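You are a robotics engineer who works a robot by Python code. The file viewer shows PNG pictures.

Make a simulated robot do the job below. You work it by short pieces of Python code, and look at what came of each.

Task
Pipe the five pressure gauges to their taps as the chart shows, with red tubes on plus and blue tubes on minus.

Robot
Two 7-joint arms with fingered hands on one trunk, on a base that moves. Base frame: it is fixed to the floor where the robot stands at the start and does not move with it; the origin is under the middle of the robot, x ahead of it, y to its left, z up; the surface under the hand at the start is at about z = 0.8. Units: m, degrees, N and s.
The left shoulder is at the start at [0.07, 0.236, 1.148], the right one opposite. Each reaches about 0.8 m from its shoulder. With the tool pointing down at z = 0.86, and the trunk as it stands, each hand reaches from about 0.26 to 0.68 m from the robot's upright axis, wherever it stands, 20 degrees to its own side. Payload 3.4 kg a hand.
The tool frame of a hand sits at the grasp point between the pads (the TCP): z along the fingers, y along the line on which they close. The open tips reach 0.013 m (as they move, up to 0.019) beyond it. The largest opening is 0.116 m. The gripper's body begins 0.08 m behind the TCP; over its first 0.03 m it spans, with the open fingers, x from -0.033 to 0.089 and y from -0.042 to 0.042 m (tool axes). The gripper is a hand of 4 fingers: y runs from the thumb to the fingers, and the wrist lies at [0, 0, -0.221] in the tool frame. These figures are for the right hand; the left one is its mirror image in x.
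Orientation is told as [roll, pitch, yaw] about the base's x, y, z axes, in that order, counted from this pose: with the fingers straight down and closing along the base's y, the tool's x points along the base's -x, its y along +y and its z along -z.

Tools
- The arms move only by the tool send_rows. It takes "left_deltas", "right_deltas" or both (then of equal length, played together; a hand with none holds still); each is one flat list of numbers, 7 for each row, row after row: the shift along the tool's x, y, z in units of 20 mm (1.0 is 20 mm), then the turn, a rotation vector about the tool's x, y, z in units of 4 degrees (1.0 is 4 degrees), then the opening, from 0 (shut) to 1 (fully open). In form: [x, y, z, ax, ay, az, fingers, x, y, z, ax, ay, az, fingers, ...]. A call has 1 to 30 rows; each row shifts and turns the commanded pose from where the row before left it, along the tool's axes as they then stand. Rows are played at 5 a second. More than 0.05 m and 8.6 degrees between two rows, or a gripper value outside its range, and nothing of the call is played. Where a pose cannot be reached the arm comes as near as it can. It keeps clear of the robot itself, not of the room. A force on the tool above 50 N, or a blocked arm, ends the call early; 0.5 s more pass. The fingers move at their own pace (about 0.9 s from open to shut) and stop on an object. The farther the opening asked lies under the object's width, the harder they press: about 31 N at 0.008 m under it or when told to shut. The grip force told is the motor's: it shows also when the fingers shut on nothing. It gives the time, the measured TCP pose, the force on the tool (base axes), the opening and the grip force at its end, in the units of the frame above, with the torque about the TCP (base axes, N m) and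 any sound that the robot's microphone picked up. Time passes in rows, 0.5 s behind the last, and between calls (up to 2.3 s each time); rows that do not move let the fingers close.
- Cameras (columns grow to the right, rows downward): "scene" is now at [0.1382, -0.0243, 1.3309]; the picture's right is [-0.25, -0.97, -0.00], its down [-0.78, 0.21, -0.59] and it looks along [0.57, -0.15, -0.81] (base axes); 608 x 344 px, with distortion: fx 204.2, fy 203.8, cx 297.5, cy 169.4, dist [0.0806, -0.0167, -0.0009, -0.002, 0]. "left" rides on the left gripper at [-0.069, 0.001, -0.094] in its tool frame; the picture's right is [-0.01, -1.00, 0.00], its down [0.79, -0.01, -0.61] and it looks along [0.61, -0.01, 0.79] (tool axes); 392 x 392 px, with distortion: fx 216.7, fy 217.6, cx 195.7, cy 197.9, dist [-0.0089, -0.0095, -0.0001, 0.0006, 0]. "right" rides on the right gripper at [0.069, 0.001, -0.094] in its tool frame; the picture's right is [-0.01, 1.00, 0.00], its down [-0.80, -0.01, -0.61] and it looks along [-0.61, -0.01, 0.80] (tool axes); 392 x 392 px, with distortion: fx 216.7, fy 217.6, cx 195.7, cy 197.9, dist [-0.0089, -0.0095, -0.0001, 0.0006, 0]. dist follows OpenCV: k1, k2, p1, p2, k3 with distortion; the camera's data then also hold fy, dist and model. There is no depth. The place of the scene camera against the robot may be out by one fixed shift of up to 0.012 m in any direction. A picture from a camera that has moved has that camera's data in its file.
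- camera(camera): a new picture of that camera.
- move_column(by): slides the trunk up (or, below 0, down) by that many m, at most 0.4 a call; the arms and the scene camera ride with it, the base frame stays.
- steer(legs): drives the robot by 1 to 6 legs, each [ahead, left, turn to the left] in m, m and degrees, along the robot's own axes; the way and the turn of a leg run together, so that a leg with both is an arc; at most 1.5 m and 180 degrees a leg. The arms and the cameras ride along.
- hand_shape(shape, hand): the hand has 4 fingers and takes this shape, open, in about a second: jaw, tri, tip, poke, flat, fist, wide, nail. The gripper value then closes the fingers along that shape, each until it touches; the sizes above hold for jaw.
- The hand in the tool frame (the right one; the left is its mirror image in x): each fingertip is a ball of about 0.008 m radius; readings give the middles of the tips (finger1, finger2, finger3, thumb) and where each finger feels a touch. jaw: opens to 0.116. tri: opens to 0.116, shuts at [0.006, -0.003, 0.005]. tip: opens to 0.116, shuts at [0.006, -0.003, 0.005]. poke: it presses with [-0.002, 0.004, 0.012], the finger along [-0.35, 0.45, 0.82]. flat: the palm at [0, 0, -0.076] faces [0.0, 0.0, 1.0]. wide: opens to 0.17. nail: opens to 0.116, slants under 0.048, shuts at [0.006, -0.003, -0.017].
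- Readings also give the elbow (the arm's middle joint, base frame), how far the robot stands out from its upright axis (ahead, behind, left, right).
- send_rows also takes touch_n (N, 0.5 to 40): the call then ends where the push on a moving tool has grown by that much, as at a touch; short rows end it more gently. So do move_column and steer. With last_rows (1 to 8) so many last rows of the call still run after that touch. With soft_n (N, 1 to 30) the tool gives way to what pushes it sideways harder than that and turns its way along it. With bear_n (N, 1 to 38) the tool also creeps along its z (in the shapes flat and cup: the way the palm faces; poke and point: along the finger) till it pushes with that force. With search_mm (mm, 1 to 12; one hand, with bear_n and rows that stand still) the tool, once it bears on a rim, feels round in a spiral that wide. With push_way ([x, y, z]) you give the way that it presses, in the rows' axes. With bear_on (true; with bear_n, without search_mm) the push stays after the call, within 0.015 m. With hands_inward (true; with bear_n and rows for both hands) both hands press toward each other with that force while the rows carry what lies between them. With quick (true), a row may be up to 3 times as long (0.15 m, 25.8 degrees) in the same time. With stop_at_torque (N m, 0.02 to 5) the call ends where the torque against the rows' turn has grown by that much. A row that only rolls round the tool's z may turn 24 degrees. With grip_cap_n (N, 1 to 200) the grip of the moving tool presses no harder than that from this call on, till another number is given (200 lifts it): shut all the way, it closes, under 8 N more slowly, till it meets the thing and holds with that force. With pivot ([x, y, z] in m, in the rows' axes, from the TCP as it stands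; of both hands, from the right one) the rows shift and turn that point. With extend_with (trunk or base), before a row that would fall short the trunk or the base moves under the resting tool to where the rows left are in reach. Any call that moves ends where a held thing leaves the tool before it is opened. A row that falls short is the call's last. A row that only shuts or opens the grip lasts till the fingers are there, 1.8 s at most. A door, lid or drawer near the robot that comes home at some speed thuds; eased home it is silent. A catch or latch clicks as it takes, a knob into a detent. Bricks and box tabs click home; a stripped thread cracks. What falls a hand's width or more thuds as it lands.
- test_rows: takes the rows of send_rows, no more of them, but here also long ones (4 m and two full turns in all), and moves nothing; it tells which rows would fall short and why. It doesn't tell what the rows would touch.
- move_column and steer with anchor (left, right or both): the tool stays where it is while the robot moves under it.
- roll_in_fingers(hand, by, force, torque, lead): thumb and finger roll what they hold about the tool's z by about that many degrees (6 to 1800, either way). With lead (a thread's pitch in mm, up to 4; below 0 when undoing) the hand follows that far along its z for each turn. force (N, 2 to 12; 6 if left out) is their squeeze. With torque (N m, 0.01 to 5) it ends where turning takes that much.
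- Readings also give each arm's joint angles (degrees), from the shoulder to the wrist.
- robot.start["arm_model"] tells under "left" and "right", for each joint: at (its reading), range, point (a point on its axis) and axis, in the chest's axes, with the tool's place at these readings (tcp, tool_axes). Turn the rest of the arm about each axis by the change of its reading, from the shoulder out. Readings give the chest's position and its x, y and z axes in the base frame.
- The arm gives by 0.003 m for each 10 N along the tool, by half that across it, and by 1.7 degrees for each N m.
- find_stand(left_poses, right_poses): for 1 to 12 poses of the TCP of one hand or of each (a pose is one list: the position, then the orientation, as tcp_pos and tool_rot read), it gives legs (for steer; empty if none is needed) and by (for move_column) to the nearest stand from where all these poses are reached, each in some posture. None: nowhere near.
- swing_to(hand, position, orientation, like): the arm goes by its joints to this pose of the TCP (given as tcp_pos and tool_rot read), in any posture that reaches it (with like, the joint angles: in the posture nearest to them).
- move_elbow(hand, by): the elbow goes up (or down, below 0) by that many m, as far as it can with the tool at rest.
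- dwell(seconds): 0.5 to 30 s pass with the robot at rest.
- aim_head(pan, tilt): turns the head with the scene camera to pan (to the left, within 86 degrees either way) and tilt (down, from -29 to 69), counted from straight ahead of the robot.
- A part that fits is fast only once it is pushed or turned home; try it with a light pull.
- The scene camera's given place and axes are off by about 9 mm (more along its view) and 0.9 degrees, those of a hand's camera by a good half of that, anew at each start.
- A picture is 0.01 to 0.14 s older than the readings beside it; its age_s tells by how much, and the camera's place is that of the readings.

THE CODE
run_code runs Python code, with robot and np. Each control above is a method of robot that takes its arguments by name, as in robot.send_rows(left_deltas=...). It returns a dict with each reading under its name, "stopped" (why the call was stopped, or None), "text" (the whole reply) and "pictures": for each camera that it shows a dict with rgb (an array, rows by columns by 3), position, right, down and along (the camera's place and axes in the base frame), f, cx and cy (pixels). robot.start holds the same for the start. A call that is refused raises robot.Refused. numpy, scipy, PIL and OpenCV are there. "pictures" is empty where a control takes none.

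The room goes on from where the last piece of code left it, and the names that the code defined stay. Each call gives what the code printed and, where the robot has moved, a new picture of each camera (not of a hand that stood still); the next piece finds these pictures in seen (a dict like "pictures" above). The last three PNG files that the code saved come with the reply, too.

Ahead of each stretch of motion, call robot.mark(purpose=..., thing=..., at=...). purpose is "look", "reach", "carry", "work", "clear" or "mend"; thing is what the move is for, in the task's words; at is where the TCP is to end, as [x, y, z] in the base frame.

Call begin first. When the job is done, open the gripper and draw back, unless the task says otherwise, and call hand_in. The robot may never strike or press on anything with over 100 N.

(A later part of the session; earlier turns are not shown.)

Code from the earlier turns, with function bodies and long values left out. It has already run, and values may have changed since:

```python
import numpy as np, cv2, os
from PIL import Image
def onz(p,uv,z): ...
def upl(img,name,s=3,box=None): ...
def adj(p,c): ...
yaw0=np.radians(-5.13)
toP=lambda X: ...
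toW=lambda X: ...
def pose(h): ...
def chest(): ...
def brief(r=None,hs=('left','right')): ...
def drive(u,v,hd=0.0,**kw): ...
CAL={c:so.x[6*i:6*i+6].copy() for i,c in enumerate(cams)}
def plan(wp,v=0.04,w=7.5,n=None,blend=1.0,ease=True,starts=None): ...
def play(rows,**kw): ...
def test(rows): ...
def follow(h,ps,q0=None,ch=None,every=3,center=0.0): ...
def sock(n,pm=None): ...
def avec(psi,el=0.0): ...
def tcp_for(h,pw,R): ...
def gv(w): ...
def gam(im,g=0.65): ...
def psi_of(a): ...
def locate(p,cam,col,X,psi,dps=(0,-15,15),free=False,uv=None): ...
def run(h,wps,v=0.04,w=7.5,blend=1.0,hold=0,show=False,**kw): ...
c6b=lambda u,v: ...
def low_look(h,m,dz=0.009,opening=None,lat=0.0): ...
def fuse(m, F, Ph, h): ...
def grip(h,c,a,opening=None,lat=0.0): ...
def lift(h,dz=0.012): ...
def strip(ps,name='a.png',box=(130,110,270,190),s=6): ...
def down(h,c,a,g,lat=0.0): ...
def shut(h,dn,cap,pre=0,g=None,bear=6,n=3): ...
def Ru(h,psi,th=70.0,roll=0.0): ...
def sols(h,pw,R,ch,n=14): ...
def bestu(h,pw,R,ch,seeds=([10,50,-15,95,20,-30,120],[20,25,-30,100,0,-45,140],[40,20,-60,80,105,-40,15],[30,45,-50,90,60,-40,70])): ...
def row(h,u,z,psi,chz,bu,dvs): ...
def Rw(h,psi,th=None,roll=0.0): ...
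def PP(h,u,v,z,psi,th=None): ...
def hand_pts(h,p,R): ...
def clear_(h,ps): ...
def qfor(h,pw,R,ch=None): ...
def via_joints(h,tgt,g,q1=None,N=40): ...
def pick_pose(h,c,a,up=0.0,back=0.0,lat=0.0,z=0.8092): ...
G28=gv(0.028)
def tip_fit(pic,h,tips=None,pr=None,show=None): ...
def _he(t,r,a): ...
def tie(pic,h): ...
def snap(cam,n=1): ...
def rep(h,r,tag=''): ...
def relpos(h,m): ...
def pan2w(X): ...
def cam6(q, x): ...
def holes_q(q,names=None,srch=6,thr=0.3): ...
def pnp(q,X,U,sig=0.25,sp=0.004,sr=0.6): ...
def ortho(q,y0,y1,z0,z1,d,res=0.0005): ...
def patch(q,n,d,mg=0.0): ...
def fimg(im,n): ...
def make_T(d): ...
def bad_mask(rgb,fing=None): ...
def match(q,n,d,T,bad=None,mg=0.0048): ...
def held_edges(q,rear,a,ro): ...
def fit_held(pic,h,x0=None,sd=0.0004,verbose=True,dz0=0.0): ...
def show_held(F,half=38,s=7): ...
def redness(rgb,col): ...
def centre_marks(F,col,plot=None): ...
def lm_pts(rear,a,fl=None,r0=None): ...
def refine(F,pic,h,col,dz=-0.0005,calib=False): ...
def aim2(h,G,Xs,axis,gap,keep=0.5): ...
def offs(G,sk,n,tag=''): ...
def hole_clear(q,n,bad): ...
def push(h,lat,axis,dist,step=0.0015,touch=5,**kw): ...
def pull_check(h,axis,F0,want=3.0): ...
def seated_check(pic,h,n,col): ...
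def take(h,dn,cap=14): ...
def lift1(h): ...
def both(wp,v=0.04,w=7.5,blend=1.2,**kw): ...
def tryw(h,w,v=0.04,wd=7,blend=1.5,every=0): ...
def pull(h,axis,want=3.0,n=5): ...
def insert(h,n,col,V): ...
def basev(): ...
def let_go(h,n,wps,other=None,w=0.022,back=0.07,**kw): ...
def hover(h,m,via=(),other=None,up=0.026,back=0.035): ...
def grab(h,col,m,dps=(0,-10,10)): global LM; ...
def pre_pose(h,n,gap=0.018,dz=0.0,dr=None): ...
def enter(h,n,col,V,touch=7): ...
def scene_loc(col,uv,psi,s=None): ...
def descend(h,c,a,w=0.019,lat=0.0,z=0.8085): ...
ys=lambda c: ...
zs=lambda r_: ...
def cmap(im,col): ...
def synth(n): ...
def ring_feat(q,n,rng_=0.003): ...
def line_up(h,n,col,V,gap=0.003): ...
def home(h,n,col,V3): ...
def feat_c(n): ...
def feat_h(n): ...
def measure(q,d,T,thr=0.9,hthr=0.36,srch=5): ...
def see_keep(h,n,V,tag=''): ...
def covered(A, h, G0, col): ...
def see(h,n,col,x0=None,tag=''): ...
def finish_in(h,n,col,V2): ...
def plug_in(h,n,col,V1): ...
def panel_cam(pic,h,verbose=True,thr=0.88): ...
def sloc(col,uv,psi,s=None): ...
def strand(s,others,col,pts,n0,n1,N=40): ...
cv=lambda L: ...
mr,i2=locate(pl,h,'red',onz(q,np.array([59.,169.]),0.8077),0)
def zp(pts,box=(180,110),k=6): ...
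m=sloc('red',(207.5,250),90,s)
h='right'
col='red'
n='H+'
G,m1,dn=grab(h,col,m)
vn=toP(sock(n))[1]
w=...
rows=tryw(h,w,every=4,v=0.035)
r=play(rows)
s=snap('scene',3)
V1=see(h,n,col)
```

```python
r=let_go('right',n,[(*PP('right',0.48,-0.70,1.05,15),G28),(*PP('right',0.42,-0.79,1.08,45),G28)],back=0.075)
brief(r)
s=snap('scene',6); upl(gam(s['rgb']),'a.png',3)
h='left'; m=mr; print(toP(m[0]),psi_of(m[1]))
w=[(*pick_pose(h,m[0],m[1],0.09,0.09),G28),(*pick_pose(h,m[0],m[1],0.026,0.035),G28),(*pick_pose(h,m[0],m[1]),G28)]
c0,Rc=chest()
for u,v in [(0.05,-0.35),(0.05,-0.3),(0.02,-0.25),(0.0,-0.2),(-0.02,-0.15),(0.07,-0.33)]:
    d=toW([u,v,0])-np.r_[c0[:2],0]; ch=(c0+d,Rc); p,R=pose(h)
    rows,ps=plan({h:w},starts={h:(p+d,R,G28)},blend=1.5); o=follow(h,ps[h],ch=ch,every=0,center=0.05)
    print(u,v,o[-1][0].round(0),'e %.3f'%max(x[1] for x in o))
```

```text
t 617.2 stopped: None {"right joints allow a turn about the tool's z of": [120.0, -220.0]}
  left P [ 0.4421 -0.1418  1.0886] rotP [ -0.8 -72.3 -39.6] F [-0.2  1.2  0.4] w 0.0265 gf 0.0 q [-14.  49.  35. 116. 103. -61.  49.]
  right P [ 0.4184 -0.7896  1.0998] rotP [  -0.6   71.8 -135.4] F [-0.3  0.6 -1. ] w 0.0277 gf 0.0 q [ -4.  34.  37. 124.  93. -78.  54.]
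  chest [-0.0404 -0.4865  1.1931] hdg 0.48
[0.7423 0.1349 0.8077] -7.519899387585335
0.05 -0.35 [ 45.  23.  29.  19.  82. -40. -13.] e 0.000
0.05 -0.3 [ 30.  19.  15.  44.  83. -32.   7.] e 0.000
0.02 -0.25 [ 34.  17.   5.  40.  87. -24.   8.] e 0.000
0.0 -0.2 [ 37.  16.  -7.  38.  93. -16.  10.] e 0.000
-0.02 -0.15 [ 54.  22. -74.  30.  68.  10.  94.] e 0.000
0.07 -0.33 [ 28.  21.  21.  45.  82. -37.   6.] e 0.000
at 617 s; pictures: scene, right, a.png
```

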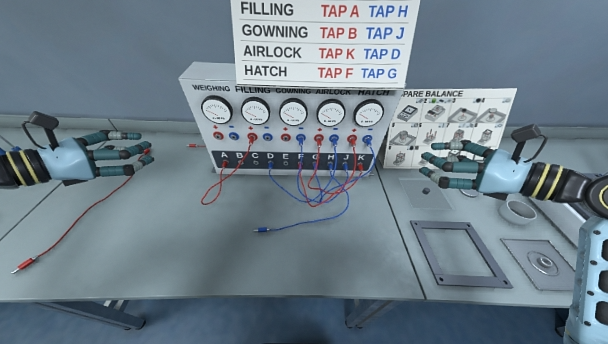

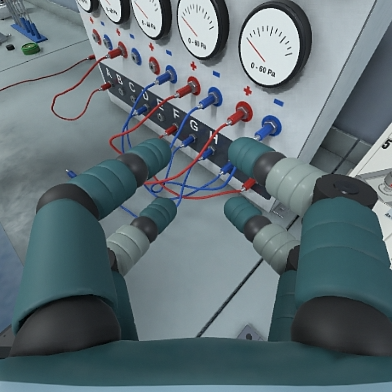

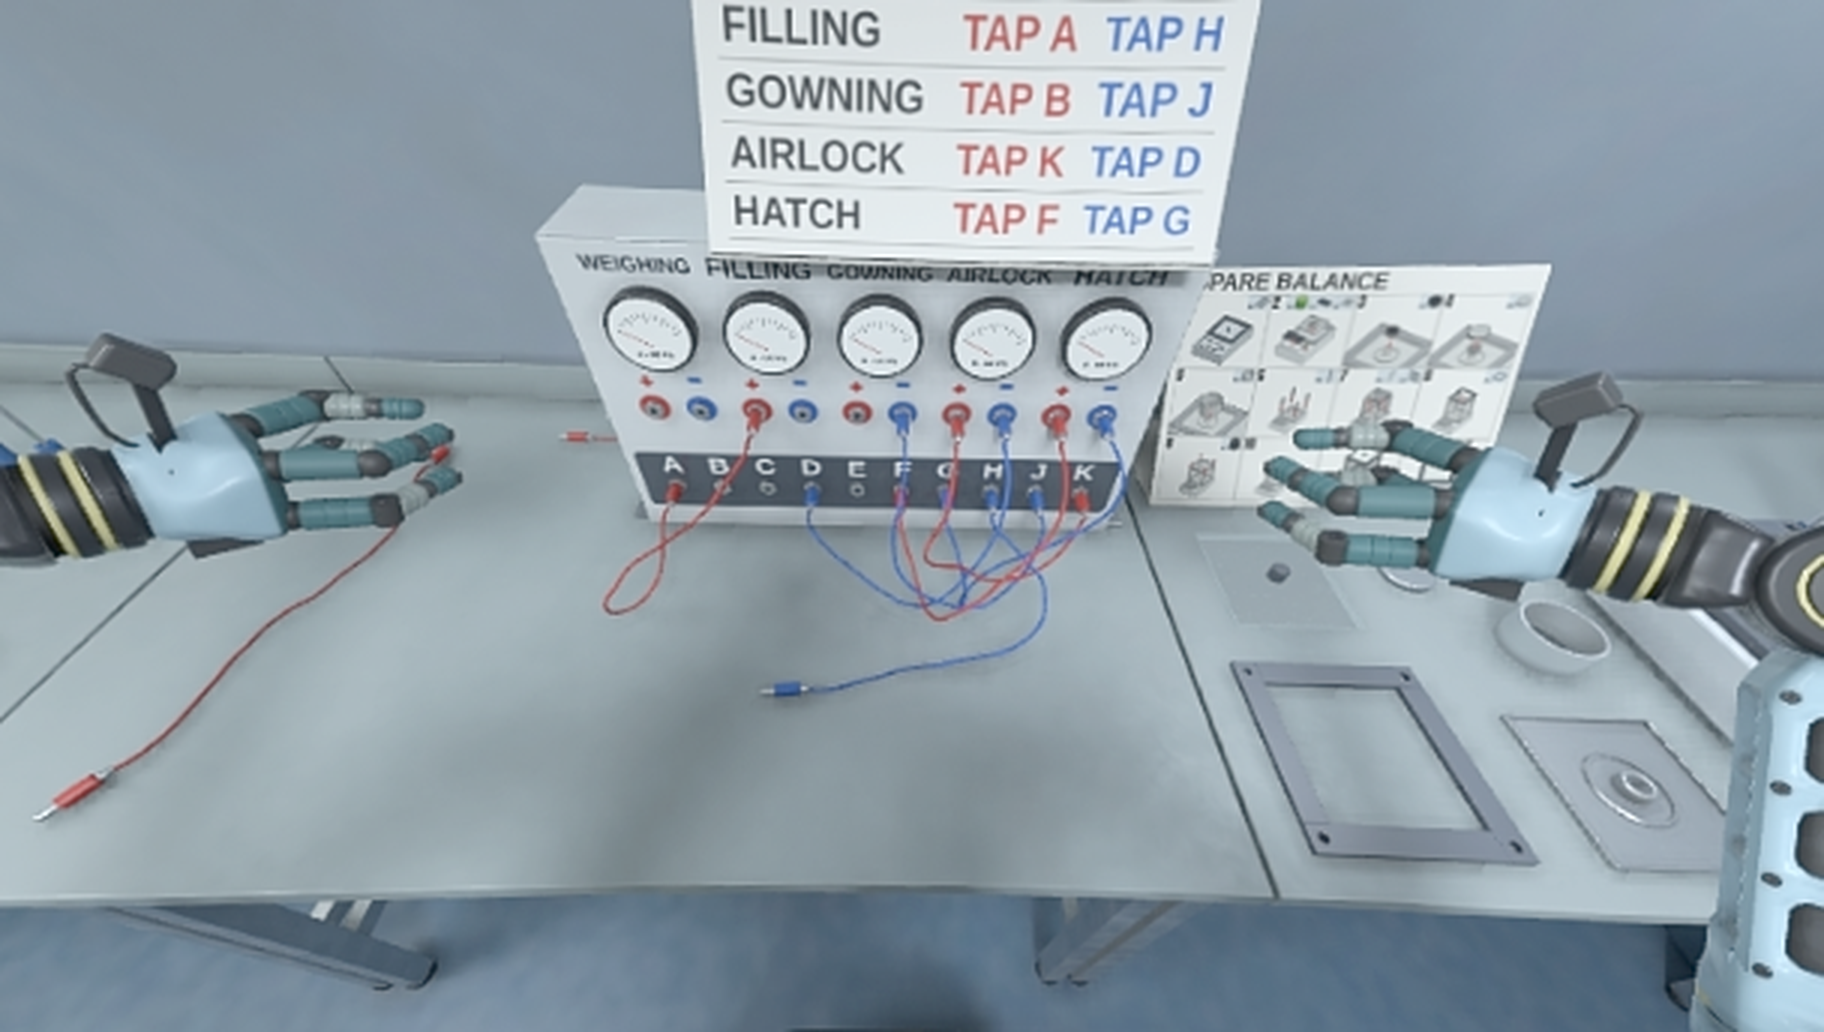

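```python
col='red'; n='C'
robot.mark(purpose='reach',thing='red tube for tap C',at=[float(x) for x in pick_pose(h,m[0],m[1])[0]])
r=drive(0.06,-0.31); print(r['stopped'],toP(chest()[0]))
m=(m[0]+toW([0,-0.002,0]),)+tuple(m[1:])
rows=tryw(h,[(*pick_pose(h,m[0],m[1],0.09,0.08),G28),(*pick_pose(h,m[0],m[1],0.026,0.035),G28),(*pick_pose(h,m[0],m[1]),G28)],every=3)
r=hover(h,m,via=[pick_pose(h,m[0],m[1],0.09,0.08)]); brief(r,[h])
H=snap(h,3); m,i1=locate(H,h,col,m[0],psi_of(m[1]),dps=(0,-10,10)); Image.fromarray(i1).save('a.png')
```

```text
None [ 0.0593 -0.3129  1.1921]
    0 [0.549 0.04  1.08 ] [-10.  46.  33. 115.  98. -63.  50.] e 0.000 0.0 wr [0.38 0.17 1.15] el [0.12 0.13 1.01]
    3 [0.602 0.09  1.002] [ -5.  36.  26. 105.  81. -53.  48.] e 0.000 0.0 wr [0.41 0.17 1.07] el [0.13 0.1  0.98]
    6 [0.661 0.138 0.916] [  3.  29.  17.  88.  68. -37.  47.] e 0.000 0.0 wr [0.45 0.17 0.98] el [0.17 0.06 0.96]
    9 [0.728 0.135 0.837] [ 24.  22.  14.  53.  82. -33.  14.] e 0.000 0.0 wr [0.52 0.16 0.91] el [0.25 0.03 0.97]
    10 [0.739 0.133 0.829] [ 28.  20.  16.  46.  82. -34.   8.] e 0.000 0.0 wr [0.53 0.16 0.9 ] el [0.27 0.03 0.98]
11 rows; end q [ 28.  20.  16.  46.  82. -34.   8.] max e 0.000 | every row is in reach
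t 622.2 stopped: None {"left joints allow a turn about the tool's z of": [200.0, -150.0]}
  left P [0.7046 0.1385 0.853 ] rotP [ -0.7 -72.1  -6.8] F [-0.1 -0.4  0.7] w 0.0266 gf 0.0 q [ 14.  30.   5.  66.  86. -27.  27.]
  chest [ 0.0592 -0.311   1.1925] hdg 0.39
  plug [0.7417 0.1356 0.8076] psi -9.3 el -0.0 roll -8.4 rms 0.09 fr 0.82 blob off 3 px
at 622 s; pictures: scene, right, left, a.png
```

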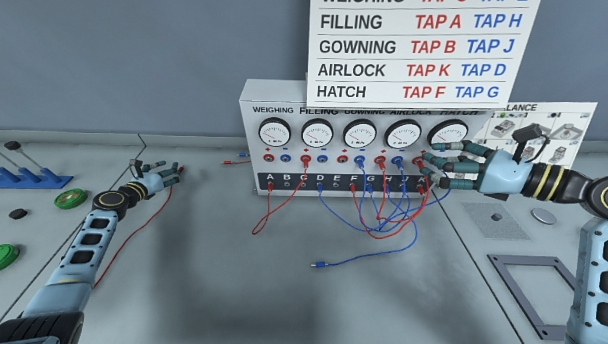

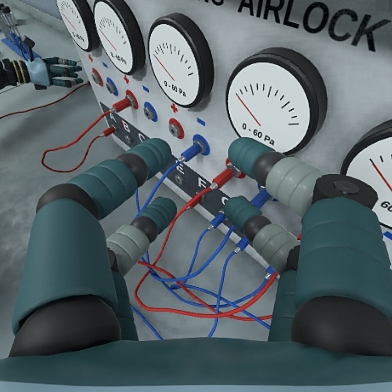

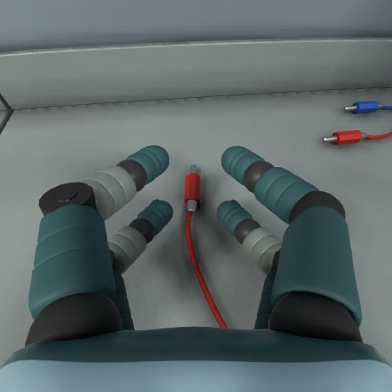

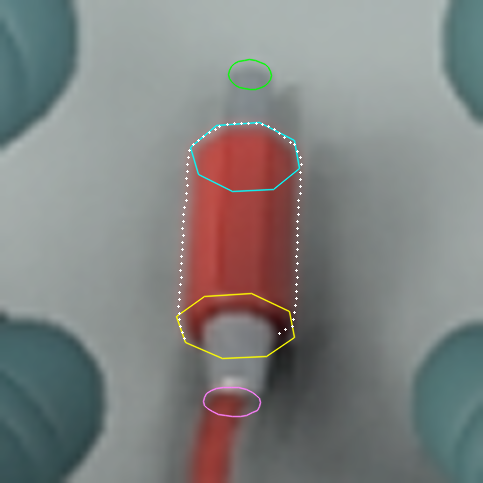

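```python
H=snap(h,6); q=adj(H,CAL[h])
mR5,_=locate(H,h,'red',onz(q,np.array([347.,137.]),0.8077),90); mB5,_=locate(H,h,'blue',onz(q,np.array([366.,107.]),0.8077),90)
for uv in [(30,108),(150,101),(250,95),(370,87)]: print('upstand foot',toP(onz(q,np.array(uv,float),0.801)))
upl(gam(H['rgb']),'c.png',4,box=(150,0,392,170))
G,m1,dn=grab(h,col,m,dps=(0,)); brief(None,[h])
```

```text
plug [ 0.7895 -0.0305  0.8077] psi 90.9 el -0.0 roll 13.6 rms 0.09 fr 0.85 blob off 0 px
  plug [ 0.8385 -0.0819  0.8077] psi 89.9 el 0.1 roll 2.8 rms 0.10 fr 0.84 blob off 0 px
upstand foot [0.8874 0.3123 0.801 ]
upstand foot [0.8852 0.1704 0.801 ]
upstand foot [0.8856 0.044  0.801 ]
upstand foot [ 0.8911 -0.1284  0.801 ]
  plug [0.7415 0.1357 0.8078] psi -9.1 el -0.0 roll 0.7 rms 0.24 fr 0.82 blob off 2 px
  down: pinch [0.7375 0.1357 0.807 ] F [-0.4  0.5 -0.6] None None 4 rows
  plug [0.7415 0.1356 0.8077] psi -8.9 el -0.2 roll 0.9 rms 0.24 fr 0.84 blob off 2 px
  pinch from rear: along 0.0086 lat -0.0005 up -0.0007  yaw off 0.2
  shut pinch [0.7373 0.1358 0.8077] F [ 0.5 -1.7  3.6] gf 14.0 w 0.0034 tips [[-0.0192, 0.0048, 0.0027], [0.0191, 0.0112, 0.0046], [0.0191, -0.0136, 0.005], [-0.0189, -0.0056, 0.0026]] touch [None, [0.0182, 0.0056, 0.0045], [0.0205, -0.0089, 0.0069], None] None None
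  lift pinch [0.7368 0.1371 0.8181] F [-0.3  0.5 -0.4] gf 21.9 w 0.0038 tips [[-0.0192, 0.0048, 0.0027], [0.0191, 0.0112, 0.0046], [0.0184, -0.0115, 0.0053], [-0.0189, -0.0056, 0.0026]] touch [None, [0.0193, 0.0058, 0.0037], [0.0184, -0.0069, 0.0057], None] None None
  held: dr 0.0080 lat -0.0005 dz -0.0000 yaw 3.0 el -1.3 roll 1.1 tipT [0.01   0.0011 0.0344] res [-0.0, -0.02, -0.05, 0.01, -0.61, 0.05, 0.4, 0.11]
  refined: dr 0.0076 el -1.0 tipT [0.0102 0.0012 0.0349] res [ 0.02 -0.27  0.09]
  left P [0.7384 0.1368 0.8376] rotP [  0.4 -71.9  -9.6] F [-0.3  0.5 -0.4] w 0.0038 gf 21.9 q [ 26.  26.   6.  48.  92. -31.  10.]
  chest [ 0.0603 -0.3116  1.1936] hdg 0.4
at 627 s; pictures: scene, left, c.png, a.png, b.png
```

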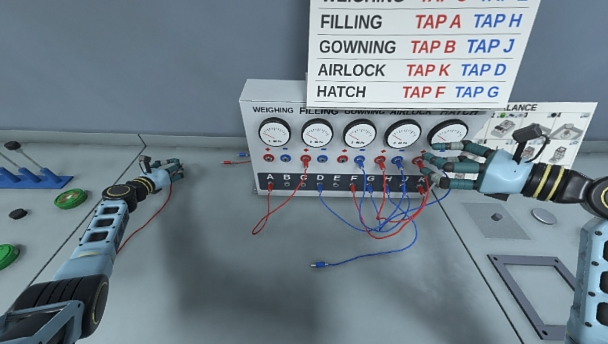

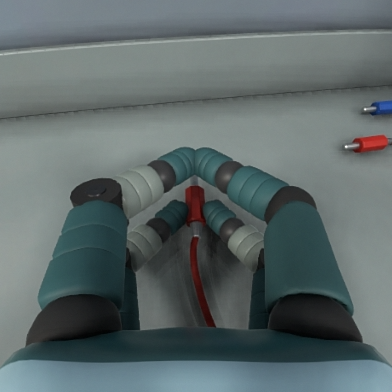

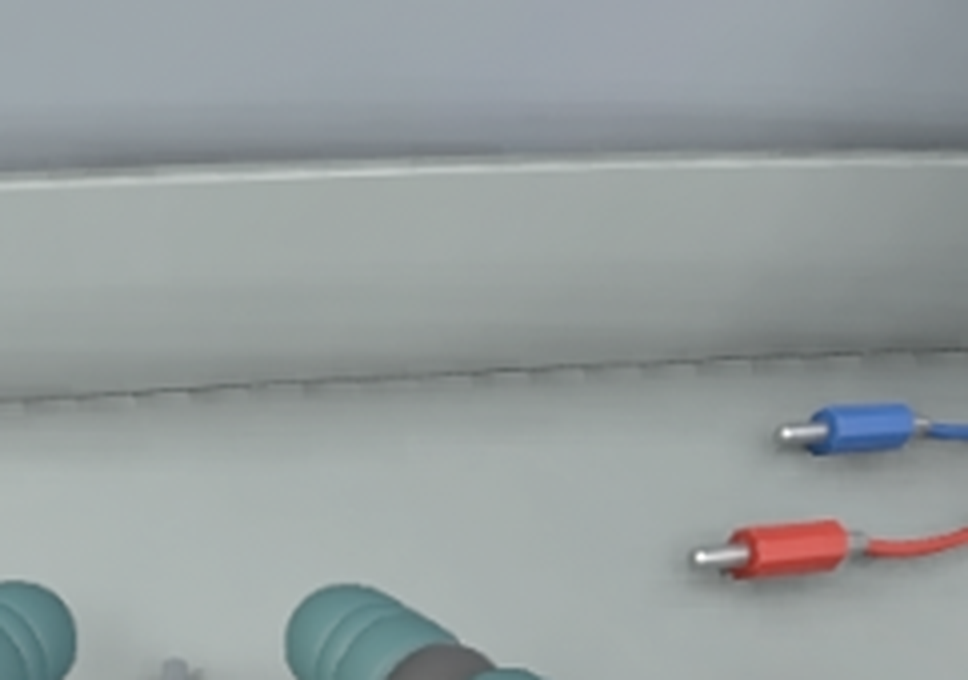

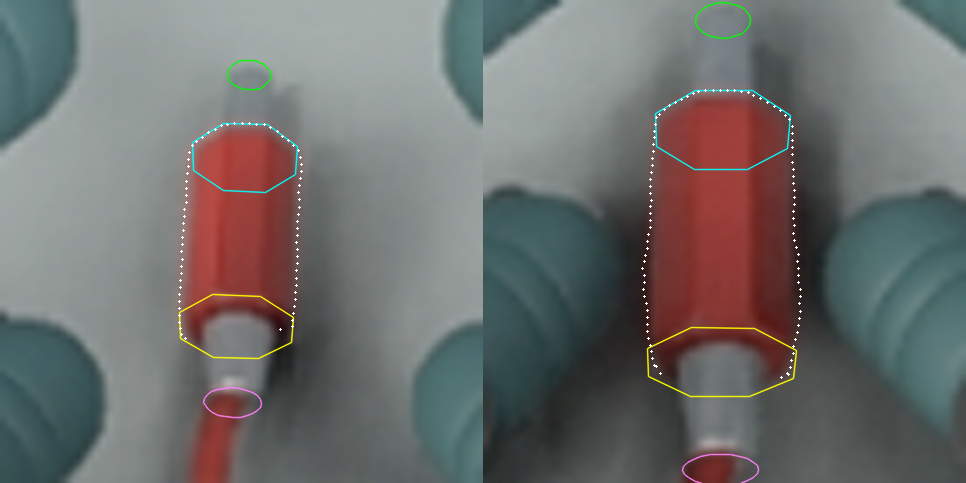

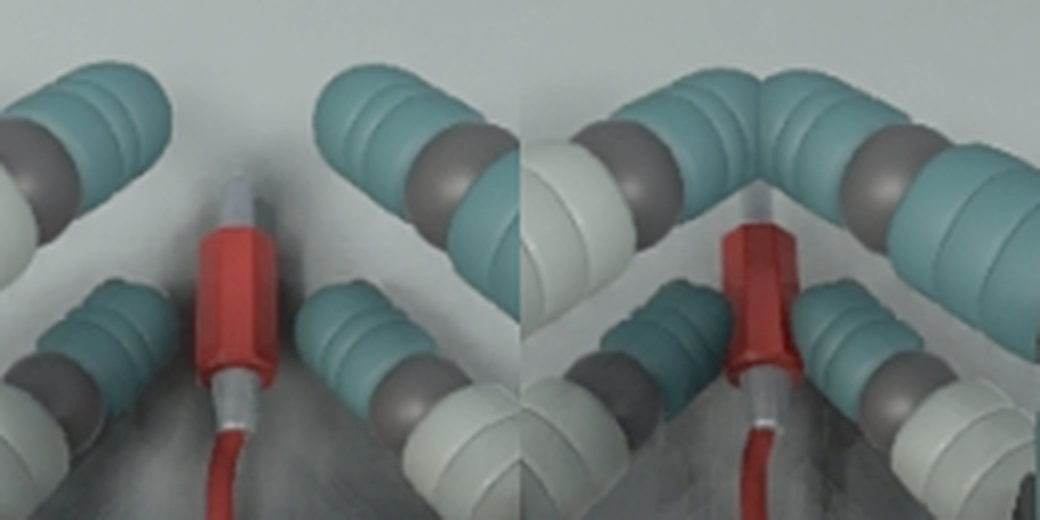

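```python
robot.mark(purpose='carry',thing='red tube to tap C',at=[float(x) for x in pre_pose(h,n,0.018,-0.002,G['dr'])[0]])
w=[(*PP(h,0.71,0.135,0.89,-12),0),(*PP(h,0.56,0.10,1.08,-28),0)]
rows=tryw(h,w); assert 'every row' in test(rows)['text']
r=play(rows); print(r['stopped'])
r=drive(-0.04,-0.37); brief(r)
w=[(*PP(h,0.42,-0.05,1.20,-46),0),(*PP(h,0.41,-0.18,1.22,-52),0),(*PP(h,0.41,-0.31,1.15,-50),0),(*PP(h,0.45,-0.40,1.05,-34),0),(*PP(h,0.545,-0.40,0.955,0),0),(*PP(h,0.564,-0.395,0.905,0),0)]
rows=tryw(h,w+[(*pre_pose(h,n,0.018,-0.002,G['dr']),0)],every=3,v=0.035)
```

```text
10 rows; end q [ -5.  42.  38. 112.  88. -67.  56.] max e 0.000 | every row is in reach
None
t 632.0 stopped: None {'left_touch': [None, [0.0184, 0.0058, 0.0044], [0.0193, -0.0069, 0.0053], None]}
  left P [0.4617 0.0355 1.1017] rotP [  0.7 -72.1 -28.6] F [-0.2  0.3  0.1] w 0.0037 gf 21.9 q [-14.  50.  39. 113.  95. -58.  56.]
  right P [ 0.4167 -0.6749  1.1024] rotP [  -0.5   71.9 -135.6] F [ 0.5 -0.9 -0.2] w 0.0277 gf 0.1 q [ -4.  34.  37. 124.  94. -78.  54.]
  chest [-0.0407 -0.3709  1.1932] hdg 0.29
    0 [0.458 0.029 1.111] [ -9.  48.  38. 114.  93. -62.  57.] e 0.000 0.0 wr [0.27 0.13 1.18] el [0.02 0.08 1.02]
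    3 [ 0.434 -0.025  1.183] [  1.  53.  37. 117. 101. -72.  63.] e 0.000 0.0 wr [0.27 0.11 1.25] el [0.05 0.1  1.04]
    6 [ 0.417 -0.106  1.228] [ 12.  60.  27. 122. 106. -69.  72.] e 0.000 0.0 wr [0.28 0.05 1.3 ] el [0.07 0.11 1.08]
    9 [ 0.411 -0.203  1.226] [ 26.  66.   4. 132.  99. -56.  86.] e 0.000 0.0 wr [ 0.28 -0.04  1.29] el [0.1  0.12 1.11]
    12 [ 0.412 -0.292  1.178] [ 39.  58. -23. 139.  70. -52. 106.] e 0.000 0.0 wr [ 0.28 -0.13  1.25] el [0.14 0.09 1.09]
    15 [ 0.434 -0.363  1.111] [ 30.  30. -36. 137.  28. -65. 114.] e 0.000 0.0 wr [ 0.27 -0.23  1.18] el [ 0.17 -0.01  0.99]
    18 [ 0.476 -0.4    1.045] [ 17.   6. -41. 124.  -8. -64. 112.] e 0.000 0.0 wr [ 0.29 -0.31  1.11] el [ 0.12 -0.12  0.94]
    21 [ 0.532 -0.4    0.988] [ 15.  -8. -41. 101. -39. -59. 130.] e 0.000 0.0 wr [ 0.32 -0.38  1.06] el [ 0.12 -0.19  0.94]
    24 [ 0.568 -0.373  0.913] [ 16.  -8. -37.  86. -48. -49. 143.] e 0.000 0.0 wr [ 0.36 -0.37  0.98] el [ 0.12 -0.19  0.94]
    26 [ 0.574 -0.344  0.893] [ 13.  -7. -32.  86. -48. -43. 141.] e 0.000 0.0 wr [ 0.36 -0.34  0.96] el [ 0.11 -0.18  0.93]
27 rows; end q [ 13.  -7. -32.  86. -48. -43. 141.] max e 0.000 | every row is in reach
at 632 s; pictures: scene, right, left
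```

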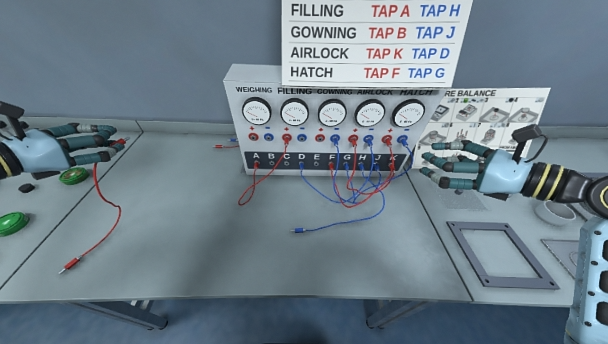

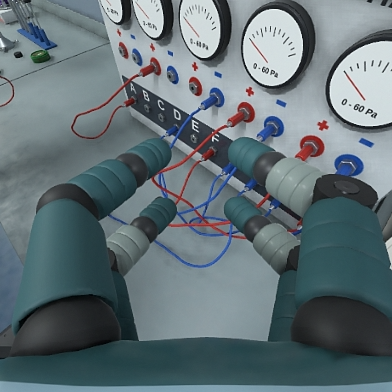

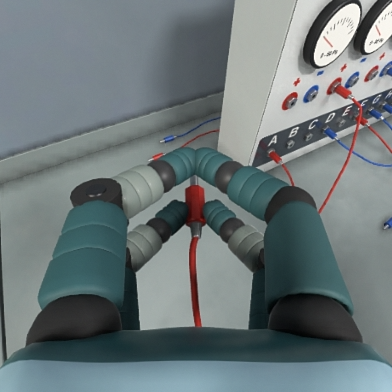

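```python
rows=tryw(h,w,v=0.035); r=play(rows); brief(r,[h])
s=snap('scene',3); upl(gam(s['rgb']),'a.png',5,box=(130,100,430,310))
V0=see(h,n,col); Image.fromarray(show_held(V0['F'])).save('b.png')
```

```text
25 rows; end q [ 18. -10. -40.  85. -49. -52. 144.] max e 0.000 | every row is in reach
t 638.8 stopped: None {'left_touch': [None, [0.0196, 0.0069, 0.0041], [0.0191, -0.0075, 0.0053], None], "left joints allow a turn about the tool's z of": [360.0, 0.0]}
  left P [ 0.5648 -0.3954  0.9219] rotP [  0.3 -71.8  -0.3] F [ 0.6 -1.  -0.8] w 0.0036 gf 22.3 q [ 19.  -7. -43.  86. -46. -55. 147.]
  chest [-0.0386 -0.3728  1.1935] hdg 0.28
  refined: dr 0.0070 el 4.7 tipT [0.007  0.0008 0.0343] res [-0.03 -0.1   0.08]
  panel fit [-1.6 -1.6  0.9] [ 0.09 -0.13 -0.02] tB tC tD tE tF hG+ hB | off: {'hG+': [-1.5, 0.1]}
   tip from mouth: depth -28.4 left -51.9 up 30.7 mm; yaw 1.3 el 4.7
at 639 s; pictures: scene, left, a.png, b.png
```

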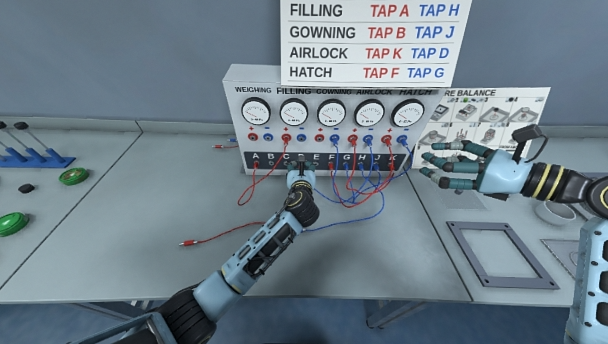

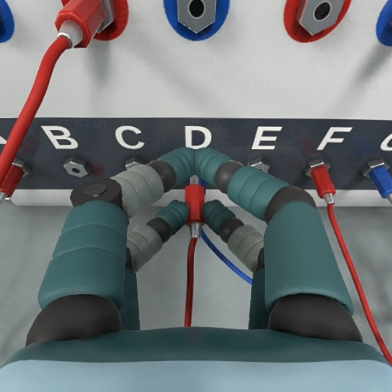

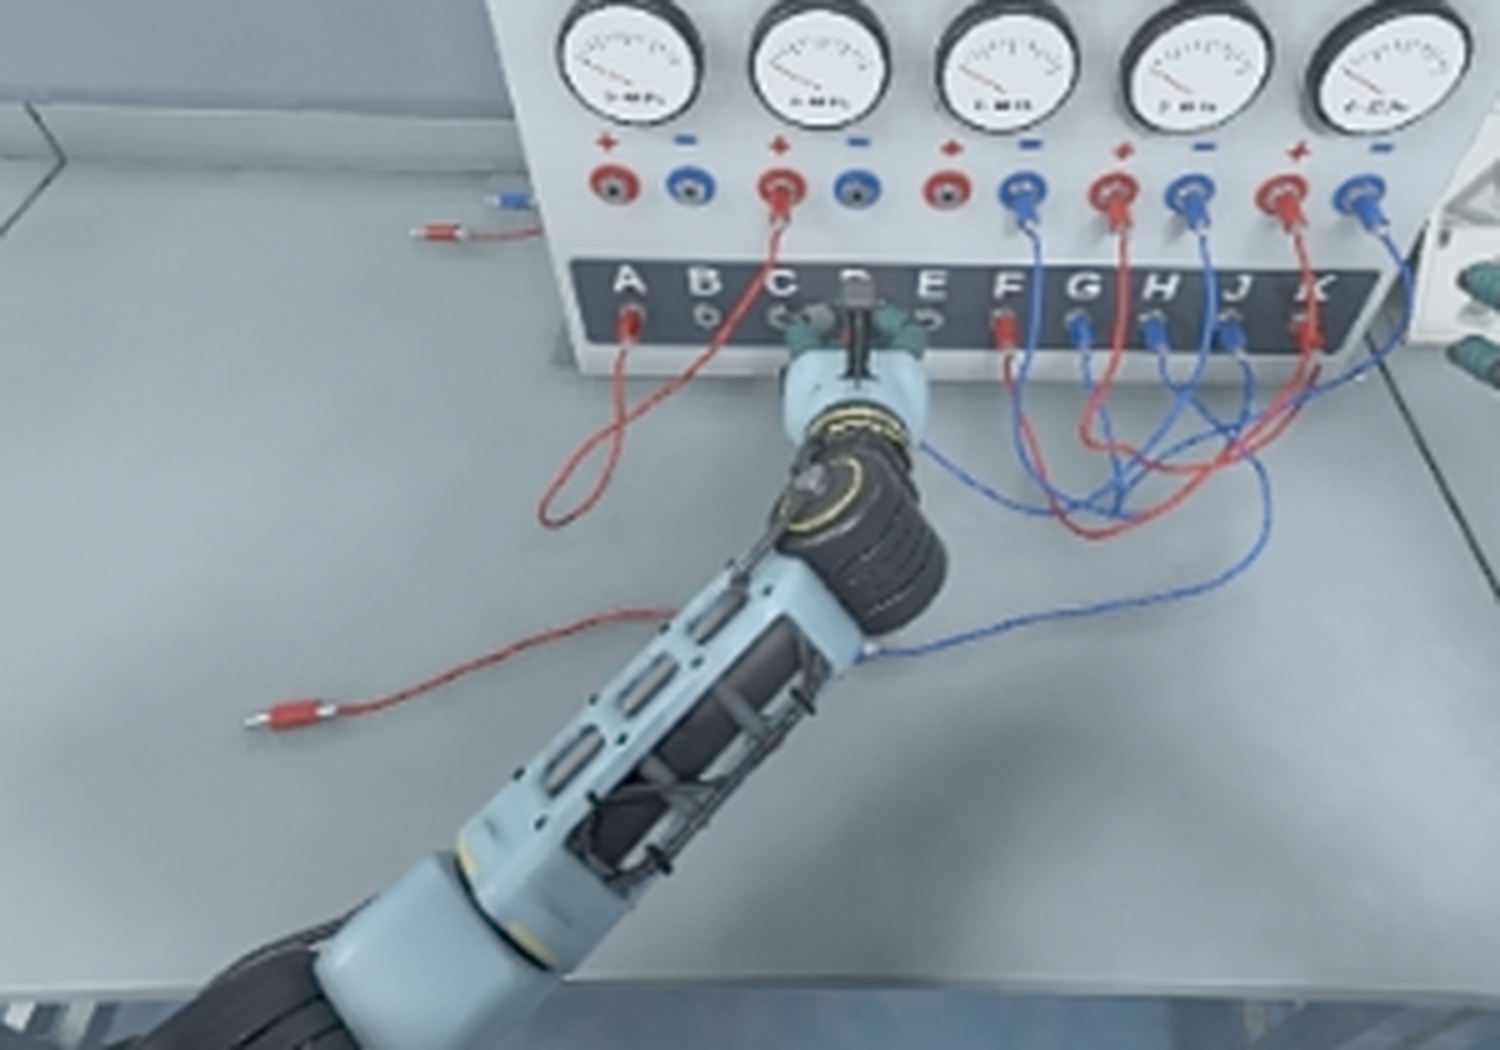

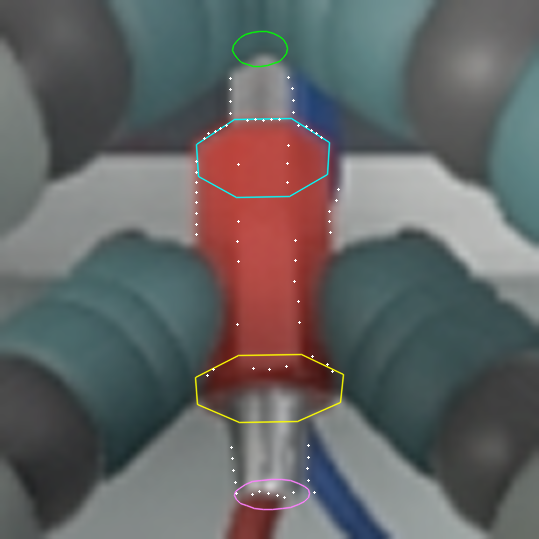

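```python
rows,ps=plan({h:[(*PP(h,0.567,-0.36,0.896,0),0),(*pre_pose(h,n,0.018,-0.003,V0['G']['dr']),0)]},v=0.02)
r=play(rows,touch_n=5); brief(r,[h])
V1=see(h,n,col,V0['F']['x']); Image.fromarray(show_held(V1['F'])).save('b.png')
```

```text
t 642.7 stopped: None {'left_touch': [None, [0.0194, 0.006, 0.0036], [0.0188, -0.0067, 0.0056], None], "left joints allow a turn about the tool's z of": [360.0, -30.0]}
  left P [ 0.574  -0.3435  0.8939] rotP [  0.4 -72.2  -0.6] F [-0.2 -0.1 -0.2] w 0.0036 gf 22.2 q [ 16.   0. -39.  88. -44. -48. 147.]
  chest [-0.0387 -0.3727  1.1935] hdg 0.29
  refined: dr 0.0070 el 5.4 tipT [0.0068 0.001  0.0343] res [-0.03 -0.07  0.08]
  panel fit [-1.2 -0.7  0.7] [0.09 0.06 0.11] tA tC tD tE hB hE | off: {}
   tip from mouth: depth -18.9 left 1.2 up 2.4 mm; yaw 1.2 el 5.4
at 643 s; pictures: scene, left, b.png
```

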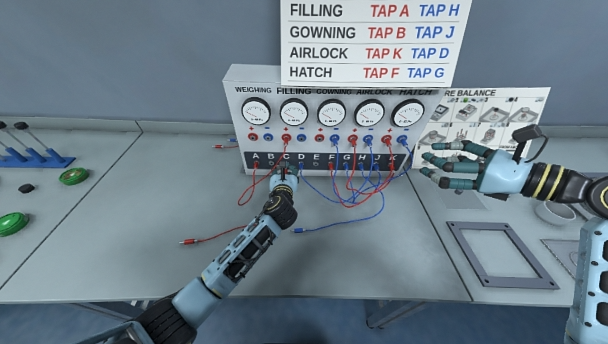

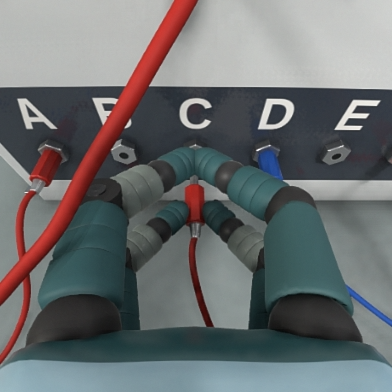

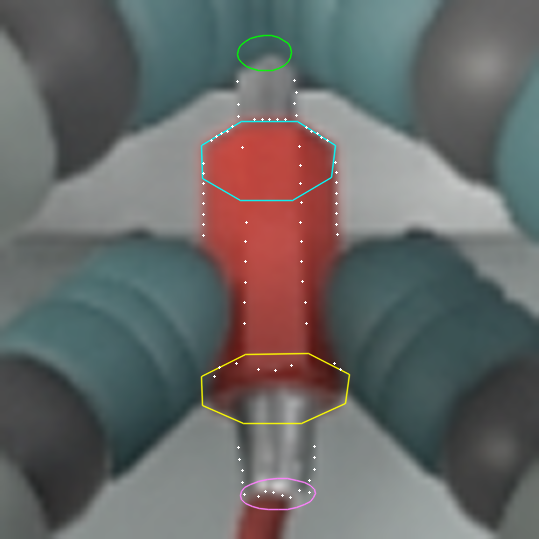

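```python
robot.mark(purpose='work',thing='red tube plug into tap C',at=[float(x) for x in pre_pose(h,n,-0.012,0,G['dr'])[0]])
ok,Vs=plug_in(h,n,col,V1)
s=snap('scene',3); upl(gam(s['rgb']),'b.png',6,box=(160,110,410,290))
```

```text
refined: dr 0.0070 el 1.6 tipT [0.0067 0.0011 0.0342] res [-0.01 -0.09  0.05]
  panel fit [-0.3 -1.6  1.1] [ 0.09 -0.01 -0.01] tA tB tC tD tE hE | off: {}
  lined tip from mouth: depth -2.0 left -0.0 up -0.8 mm; yaw -0.3 el 1.6
  push: moved [ 6.8 -1.2  0.7] F [-4.9  0.6  0.7] gf 21.7 None None
  refined: dr 0.0074 el 1.1 tipT [0.007  0.0017 0.0339] res [-0.01  0.1  -0.03]
  panel fit [-0.4 -0.5  1.4] [ 0.04 -0.08 -0.12] tB tD tE hE | off: {}
  entered tip from mouth: depth 4.3 left 0.2 up -0.0 mm; yaw 0.9 el 1.1
  push: moved [10.1  0.1  1.8] F [-17.7   1.6  -0.8] gf 21.6 None snap
  refined: dr 0.0077 el 5.4 tipT [0.0048 0.0015 0.0326] res [-0.05  0.    0.07]
  panel fit [ 0.3 -0.5  0.9] [-0.02 -0.02 -0.07] tB tD tE hE | off: {}
  pushed tip from mouth: depth 14.5 left 0.2 up 3.6 mm; yaw 0.3 el 5.4
  pull: moved [-2.  -0.2 -0.8] F [5.6 0.6 0.1] None None
  refined: dr 0.0067 el 1.6 tipT [0.0067 0.0014 0.0346] res [-0.   -0.28  0.12]
  panel fit [-0.1 -0.2  1.2] [-0.01 -0.07 -0.09] tB tD tE hE | off: {}
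  pulled tip from mouth: depth 13.5 left 0.2 up 1.0 mm; yaw 0.1 el 1.6
  SEATED
at 651 s; pictures: scene, left, a.png, b.png
```

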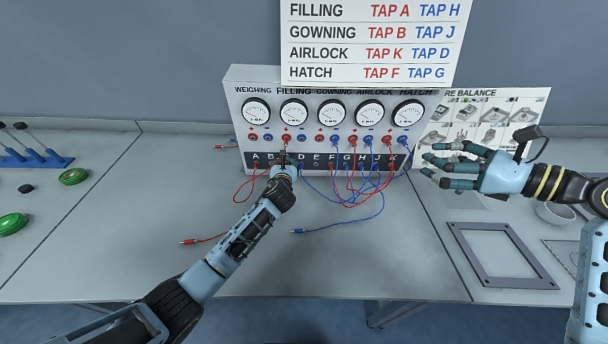

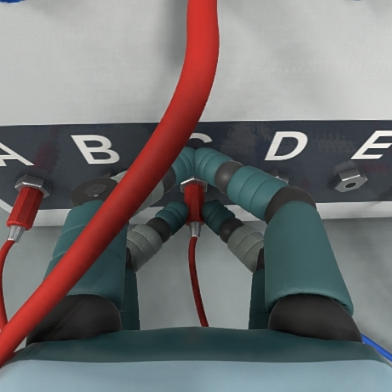

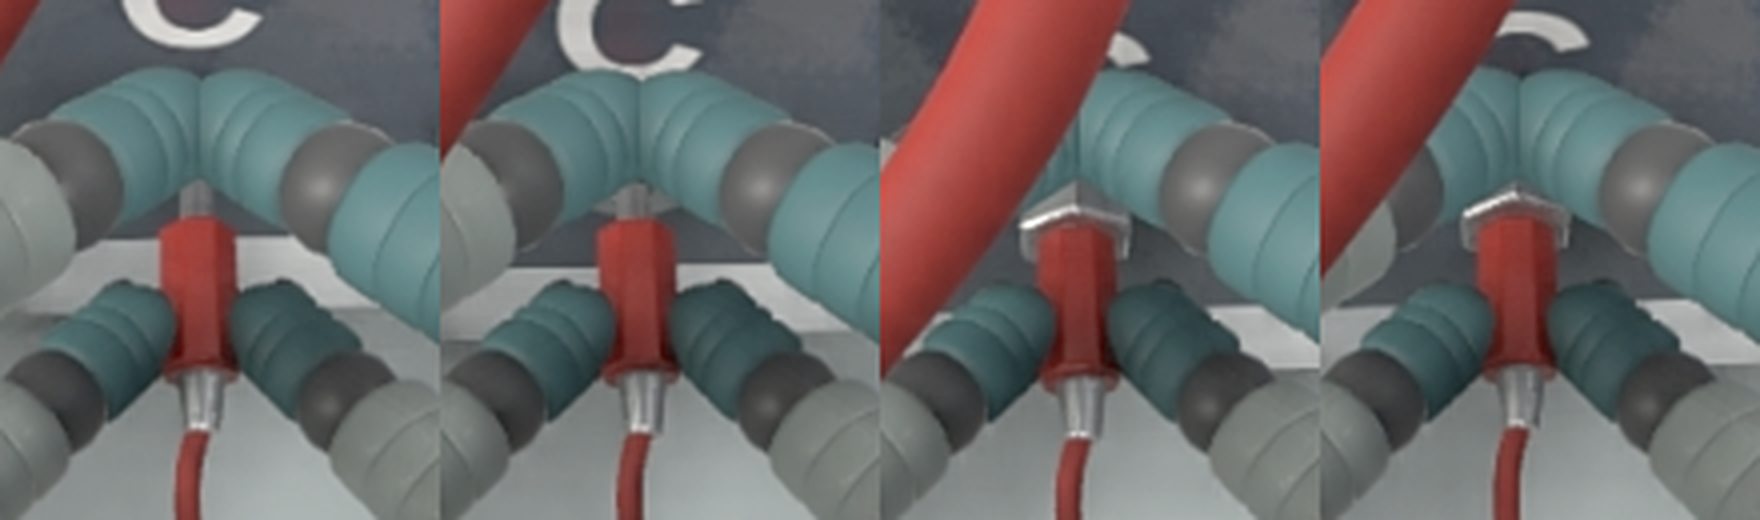

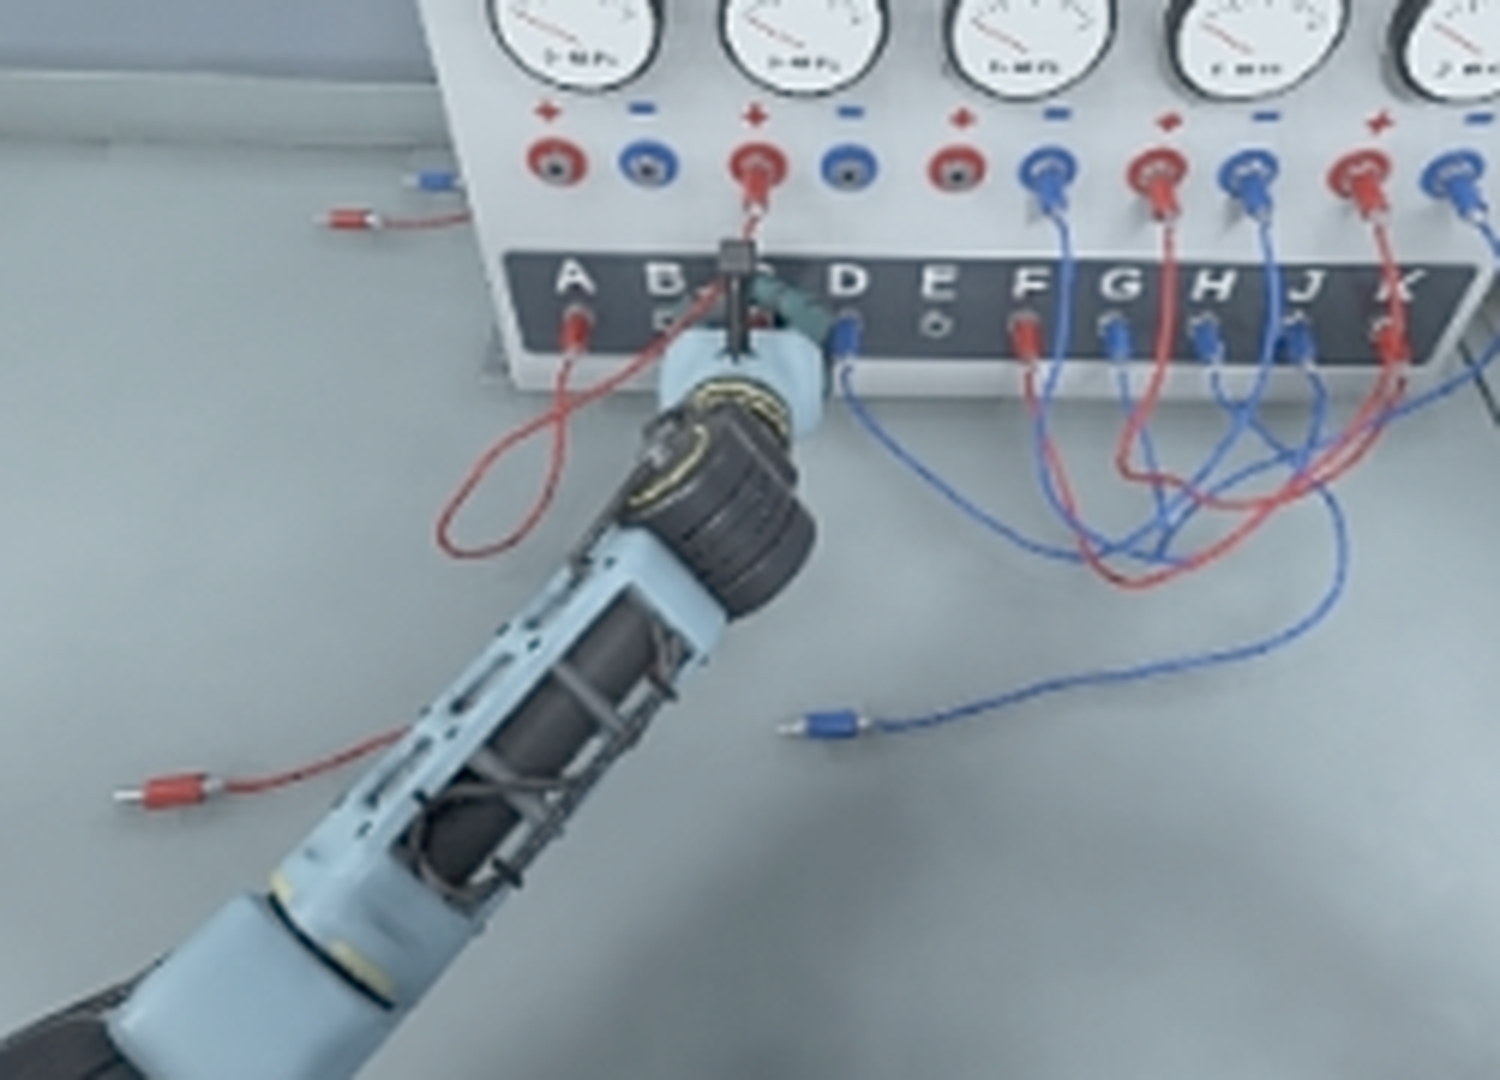

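```python
r=let_go('left','C',[(*PP('left',0.56,-0.375,0.91,0),gv(0.022)),(*PP('left',0.545,-0.405,0.95,0),gv(0.022)),(*PP('left',0.49,-0.40,1.05,-20),G28),(*PP('left',0.44,-0.16,1.08,-45),G28)],back=0.035)
brief(r)
s=snap('scene',3); upl(gam(s['rgb']),'a.png',3)
c0,Rc=chest()
def chat(u,v,hd,z=None):
    c0,Rc=chest(); h0=np.arctan2(Rc[1,0],Rc[0,0]); a=yaw0+np.radians(hd)-h0
    Rz=np.array([[np.cos(a),-np.sin(a),0],[np.sin(a),np.cos(a),0],[0,0,1]]); c=toW([u,v,c0[2] if z is None else z]); return (c,Rz@Rc),Rz
def rev(h,m,psi,th=None,up=0.0,back=0.0,z=0.8092):
    R=Rw(h,psi,th); pw=m[0]-back*avec(np.radians(psi)); pw=np.r_[pw[:2],z+up]; return tcp_for(h,pw,R),R
h='left'; p,R=pose(h)
for (u,v,hd,z) in [(0.06,-0.15,-30,None),(0.06,-0.05,-40,None),(0.06,-0.1,-45,None),(0.06,-0.0,-50,None),(0.06,-0.12,-30,1.09),(0.07,-0.2,0,1.0),(0.06,0.05,-45,None)]:
    ch,Rz=chat(u,v,hd,z); st=(ch[0]+Rz@(p-c0),Rz@R,G28); out=[]
    for mm,psi in [(mR5,-72),(mB5,-60)]:
        w=[(*rev(h,mm,psi,up=0.09,back=0.08),G28),(*rev(h,mm,psi),G28)]
        rows,ps=plan({h:w},starts={h:st},blend=1.5); o=follow(h,ps[h],ch=ch,every=0,center=0.05); out.append((o[-1][0].round(0).tolist(),round(max(x[1] for x in o),3)))
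    print(u,v,hd,z,out)
```

```text
t 656.2 stopped: None {"left joints allow a turn about the tool's z of": [240.0, -100.0]}
  left P [ 0.4396 -0.1619  1.0991] rotP [ -2.  -72.1 -42.9] F [ 1.  -1.  -0.1] w 0.0278 gf 0.0 q [ -3.  44.  16. 132.  83. -58.  69.]
  right P [ 0.4171 -0.6753  1.101 ] rotP [  -0.8   72.  -135.7] F [ 0.3 -0.1  0.3] w 0.0277 gf 0.1 q [ -4.  34.  37. 124.  93. -78.  54.]
  chest [-0.0396 -0.3717  1.1929] hdg 0.29
0.06 -0.15 -30 None [([47.0, 38.0, 17.0, 5.0, 88.0, -80.0, -27.0], np.float64(0.011)), ([47.0, 30.0, 27.0, 10.0, 79.0, -64.0, -20.0], np.float64(0.002))]
0.06 -0.05 -40 None [([18.0, 30.0, 32.0, 46.0, 89.0, -73.0, -6.0], np.float64(0.0)), ([25.0, 25.0, 29.0, 45.0, 83.0, -56.0, -1.0], np.float64(0.0))]
0.06 -0.1 -45 None [([11.0, 36.0, 44.0, 43.0, 91.0, -80.0, -10.0], np.float64(0.0)), ([16.0, 29.0, 42.0, 48.0, 84.0, -64.0, -3.0], np.float64(0.0))]
0.06 -0.0 -50 None [([6.0, 28.0, 43.0, 57.0, 89.0, -71.0, -2.0], np.float64(0.0)), ([14.0, 25.0, 38.0, 56.0, 82.0, -54.0, 4.0], np.float64(0.0))]
0.06 -0.12 -30 1.09 [([25.0, 37.0, 18.0, 56.0, 93.0, -77.0, 8.0], np.float64(0.0)), ([29.0, 30.0, 14.0, 57.0, 85.0, -60.0, 16.0], np.float64(0.0))]
0.07 -0.2 0 1.0 [([77.0, 13.0, -15.0, 6.0, 89.0, -82.0, -5.0], np.float64(0.032)), ([77.0, 5.0, -15.0, 5.0, 89.0, -64.0, 0.0], np.float64(0.034))]
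0.06 0.05 -45 None [([15.0, 25.0, 29.0, 55.0, 87.0, -64.0, -0.0], np.float64(0.0)), ([25.0, 22.0, 24.0, 48.0, 82.0, -47.0, 3.0], np.float64(0.0))]
at 656 s; pictures: scene, left, a.png
```

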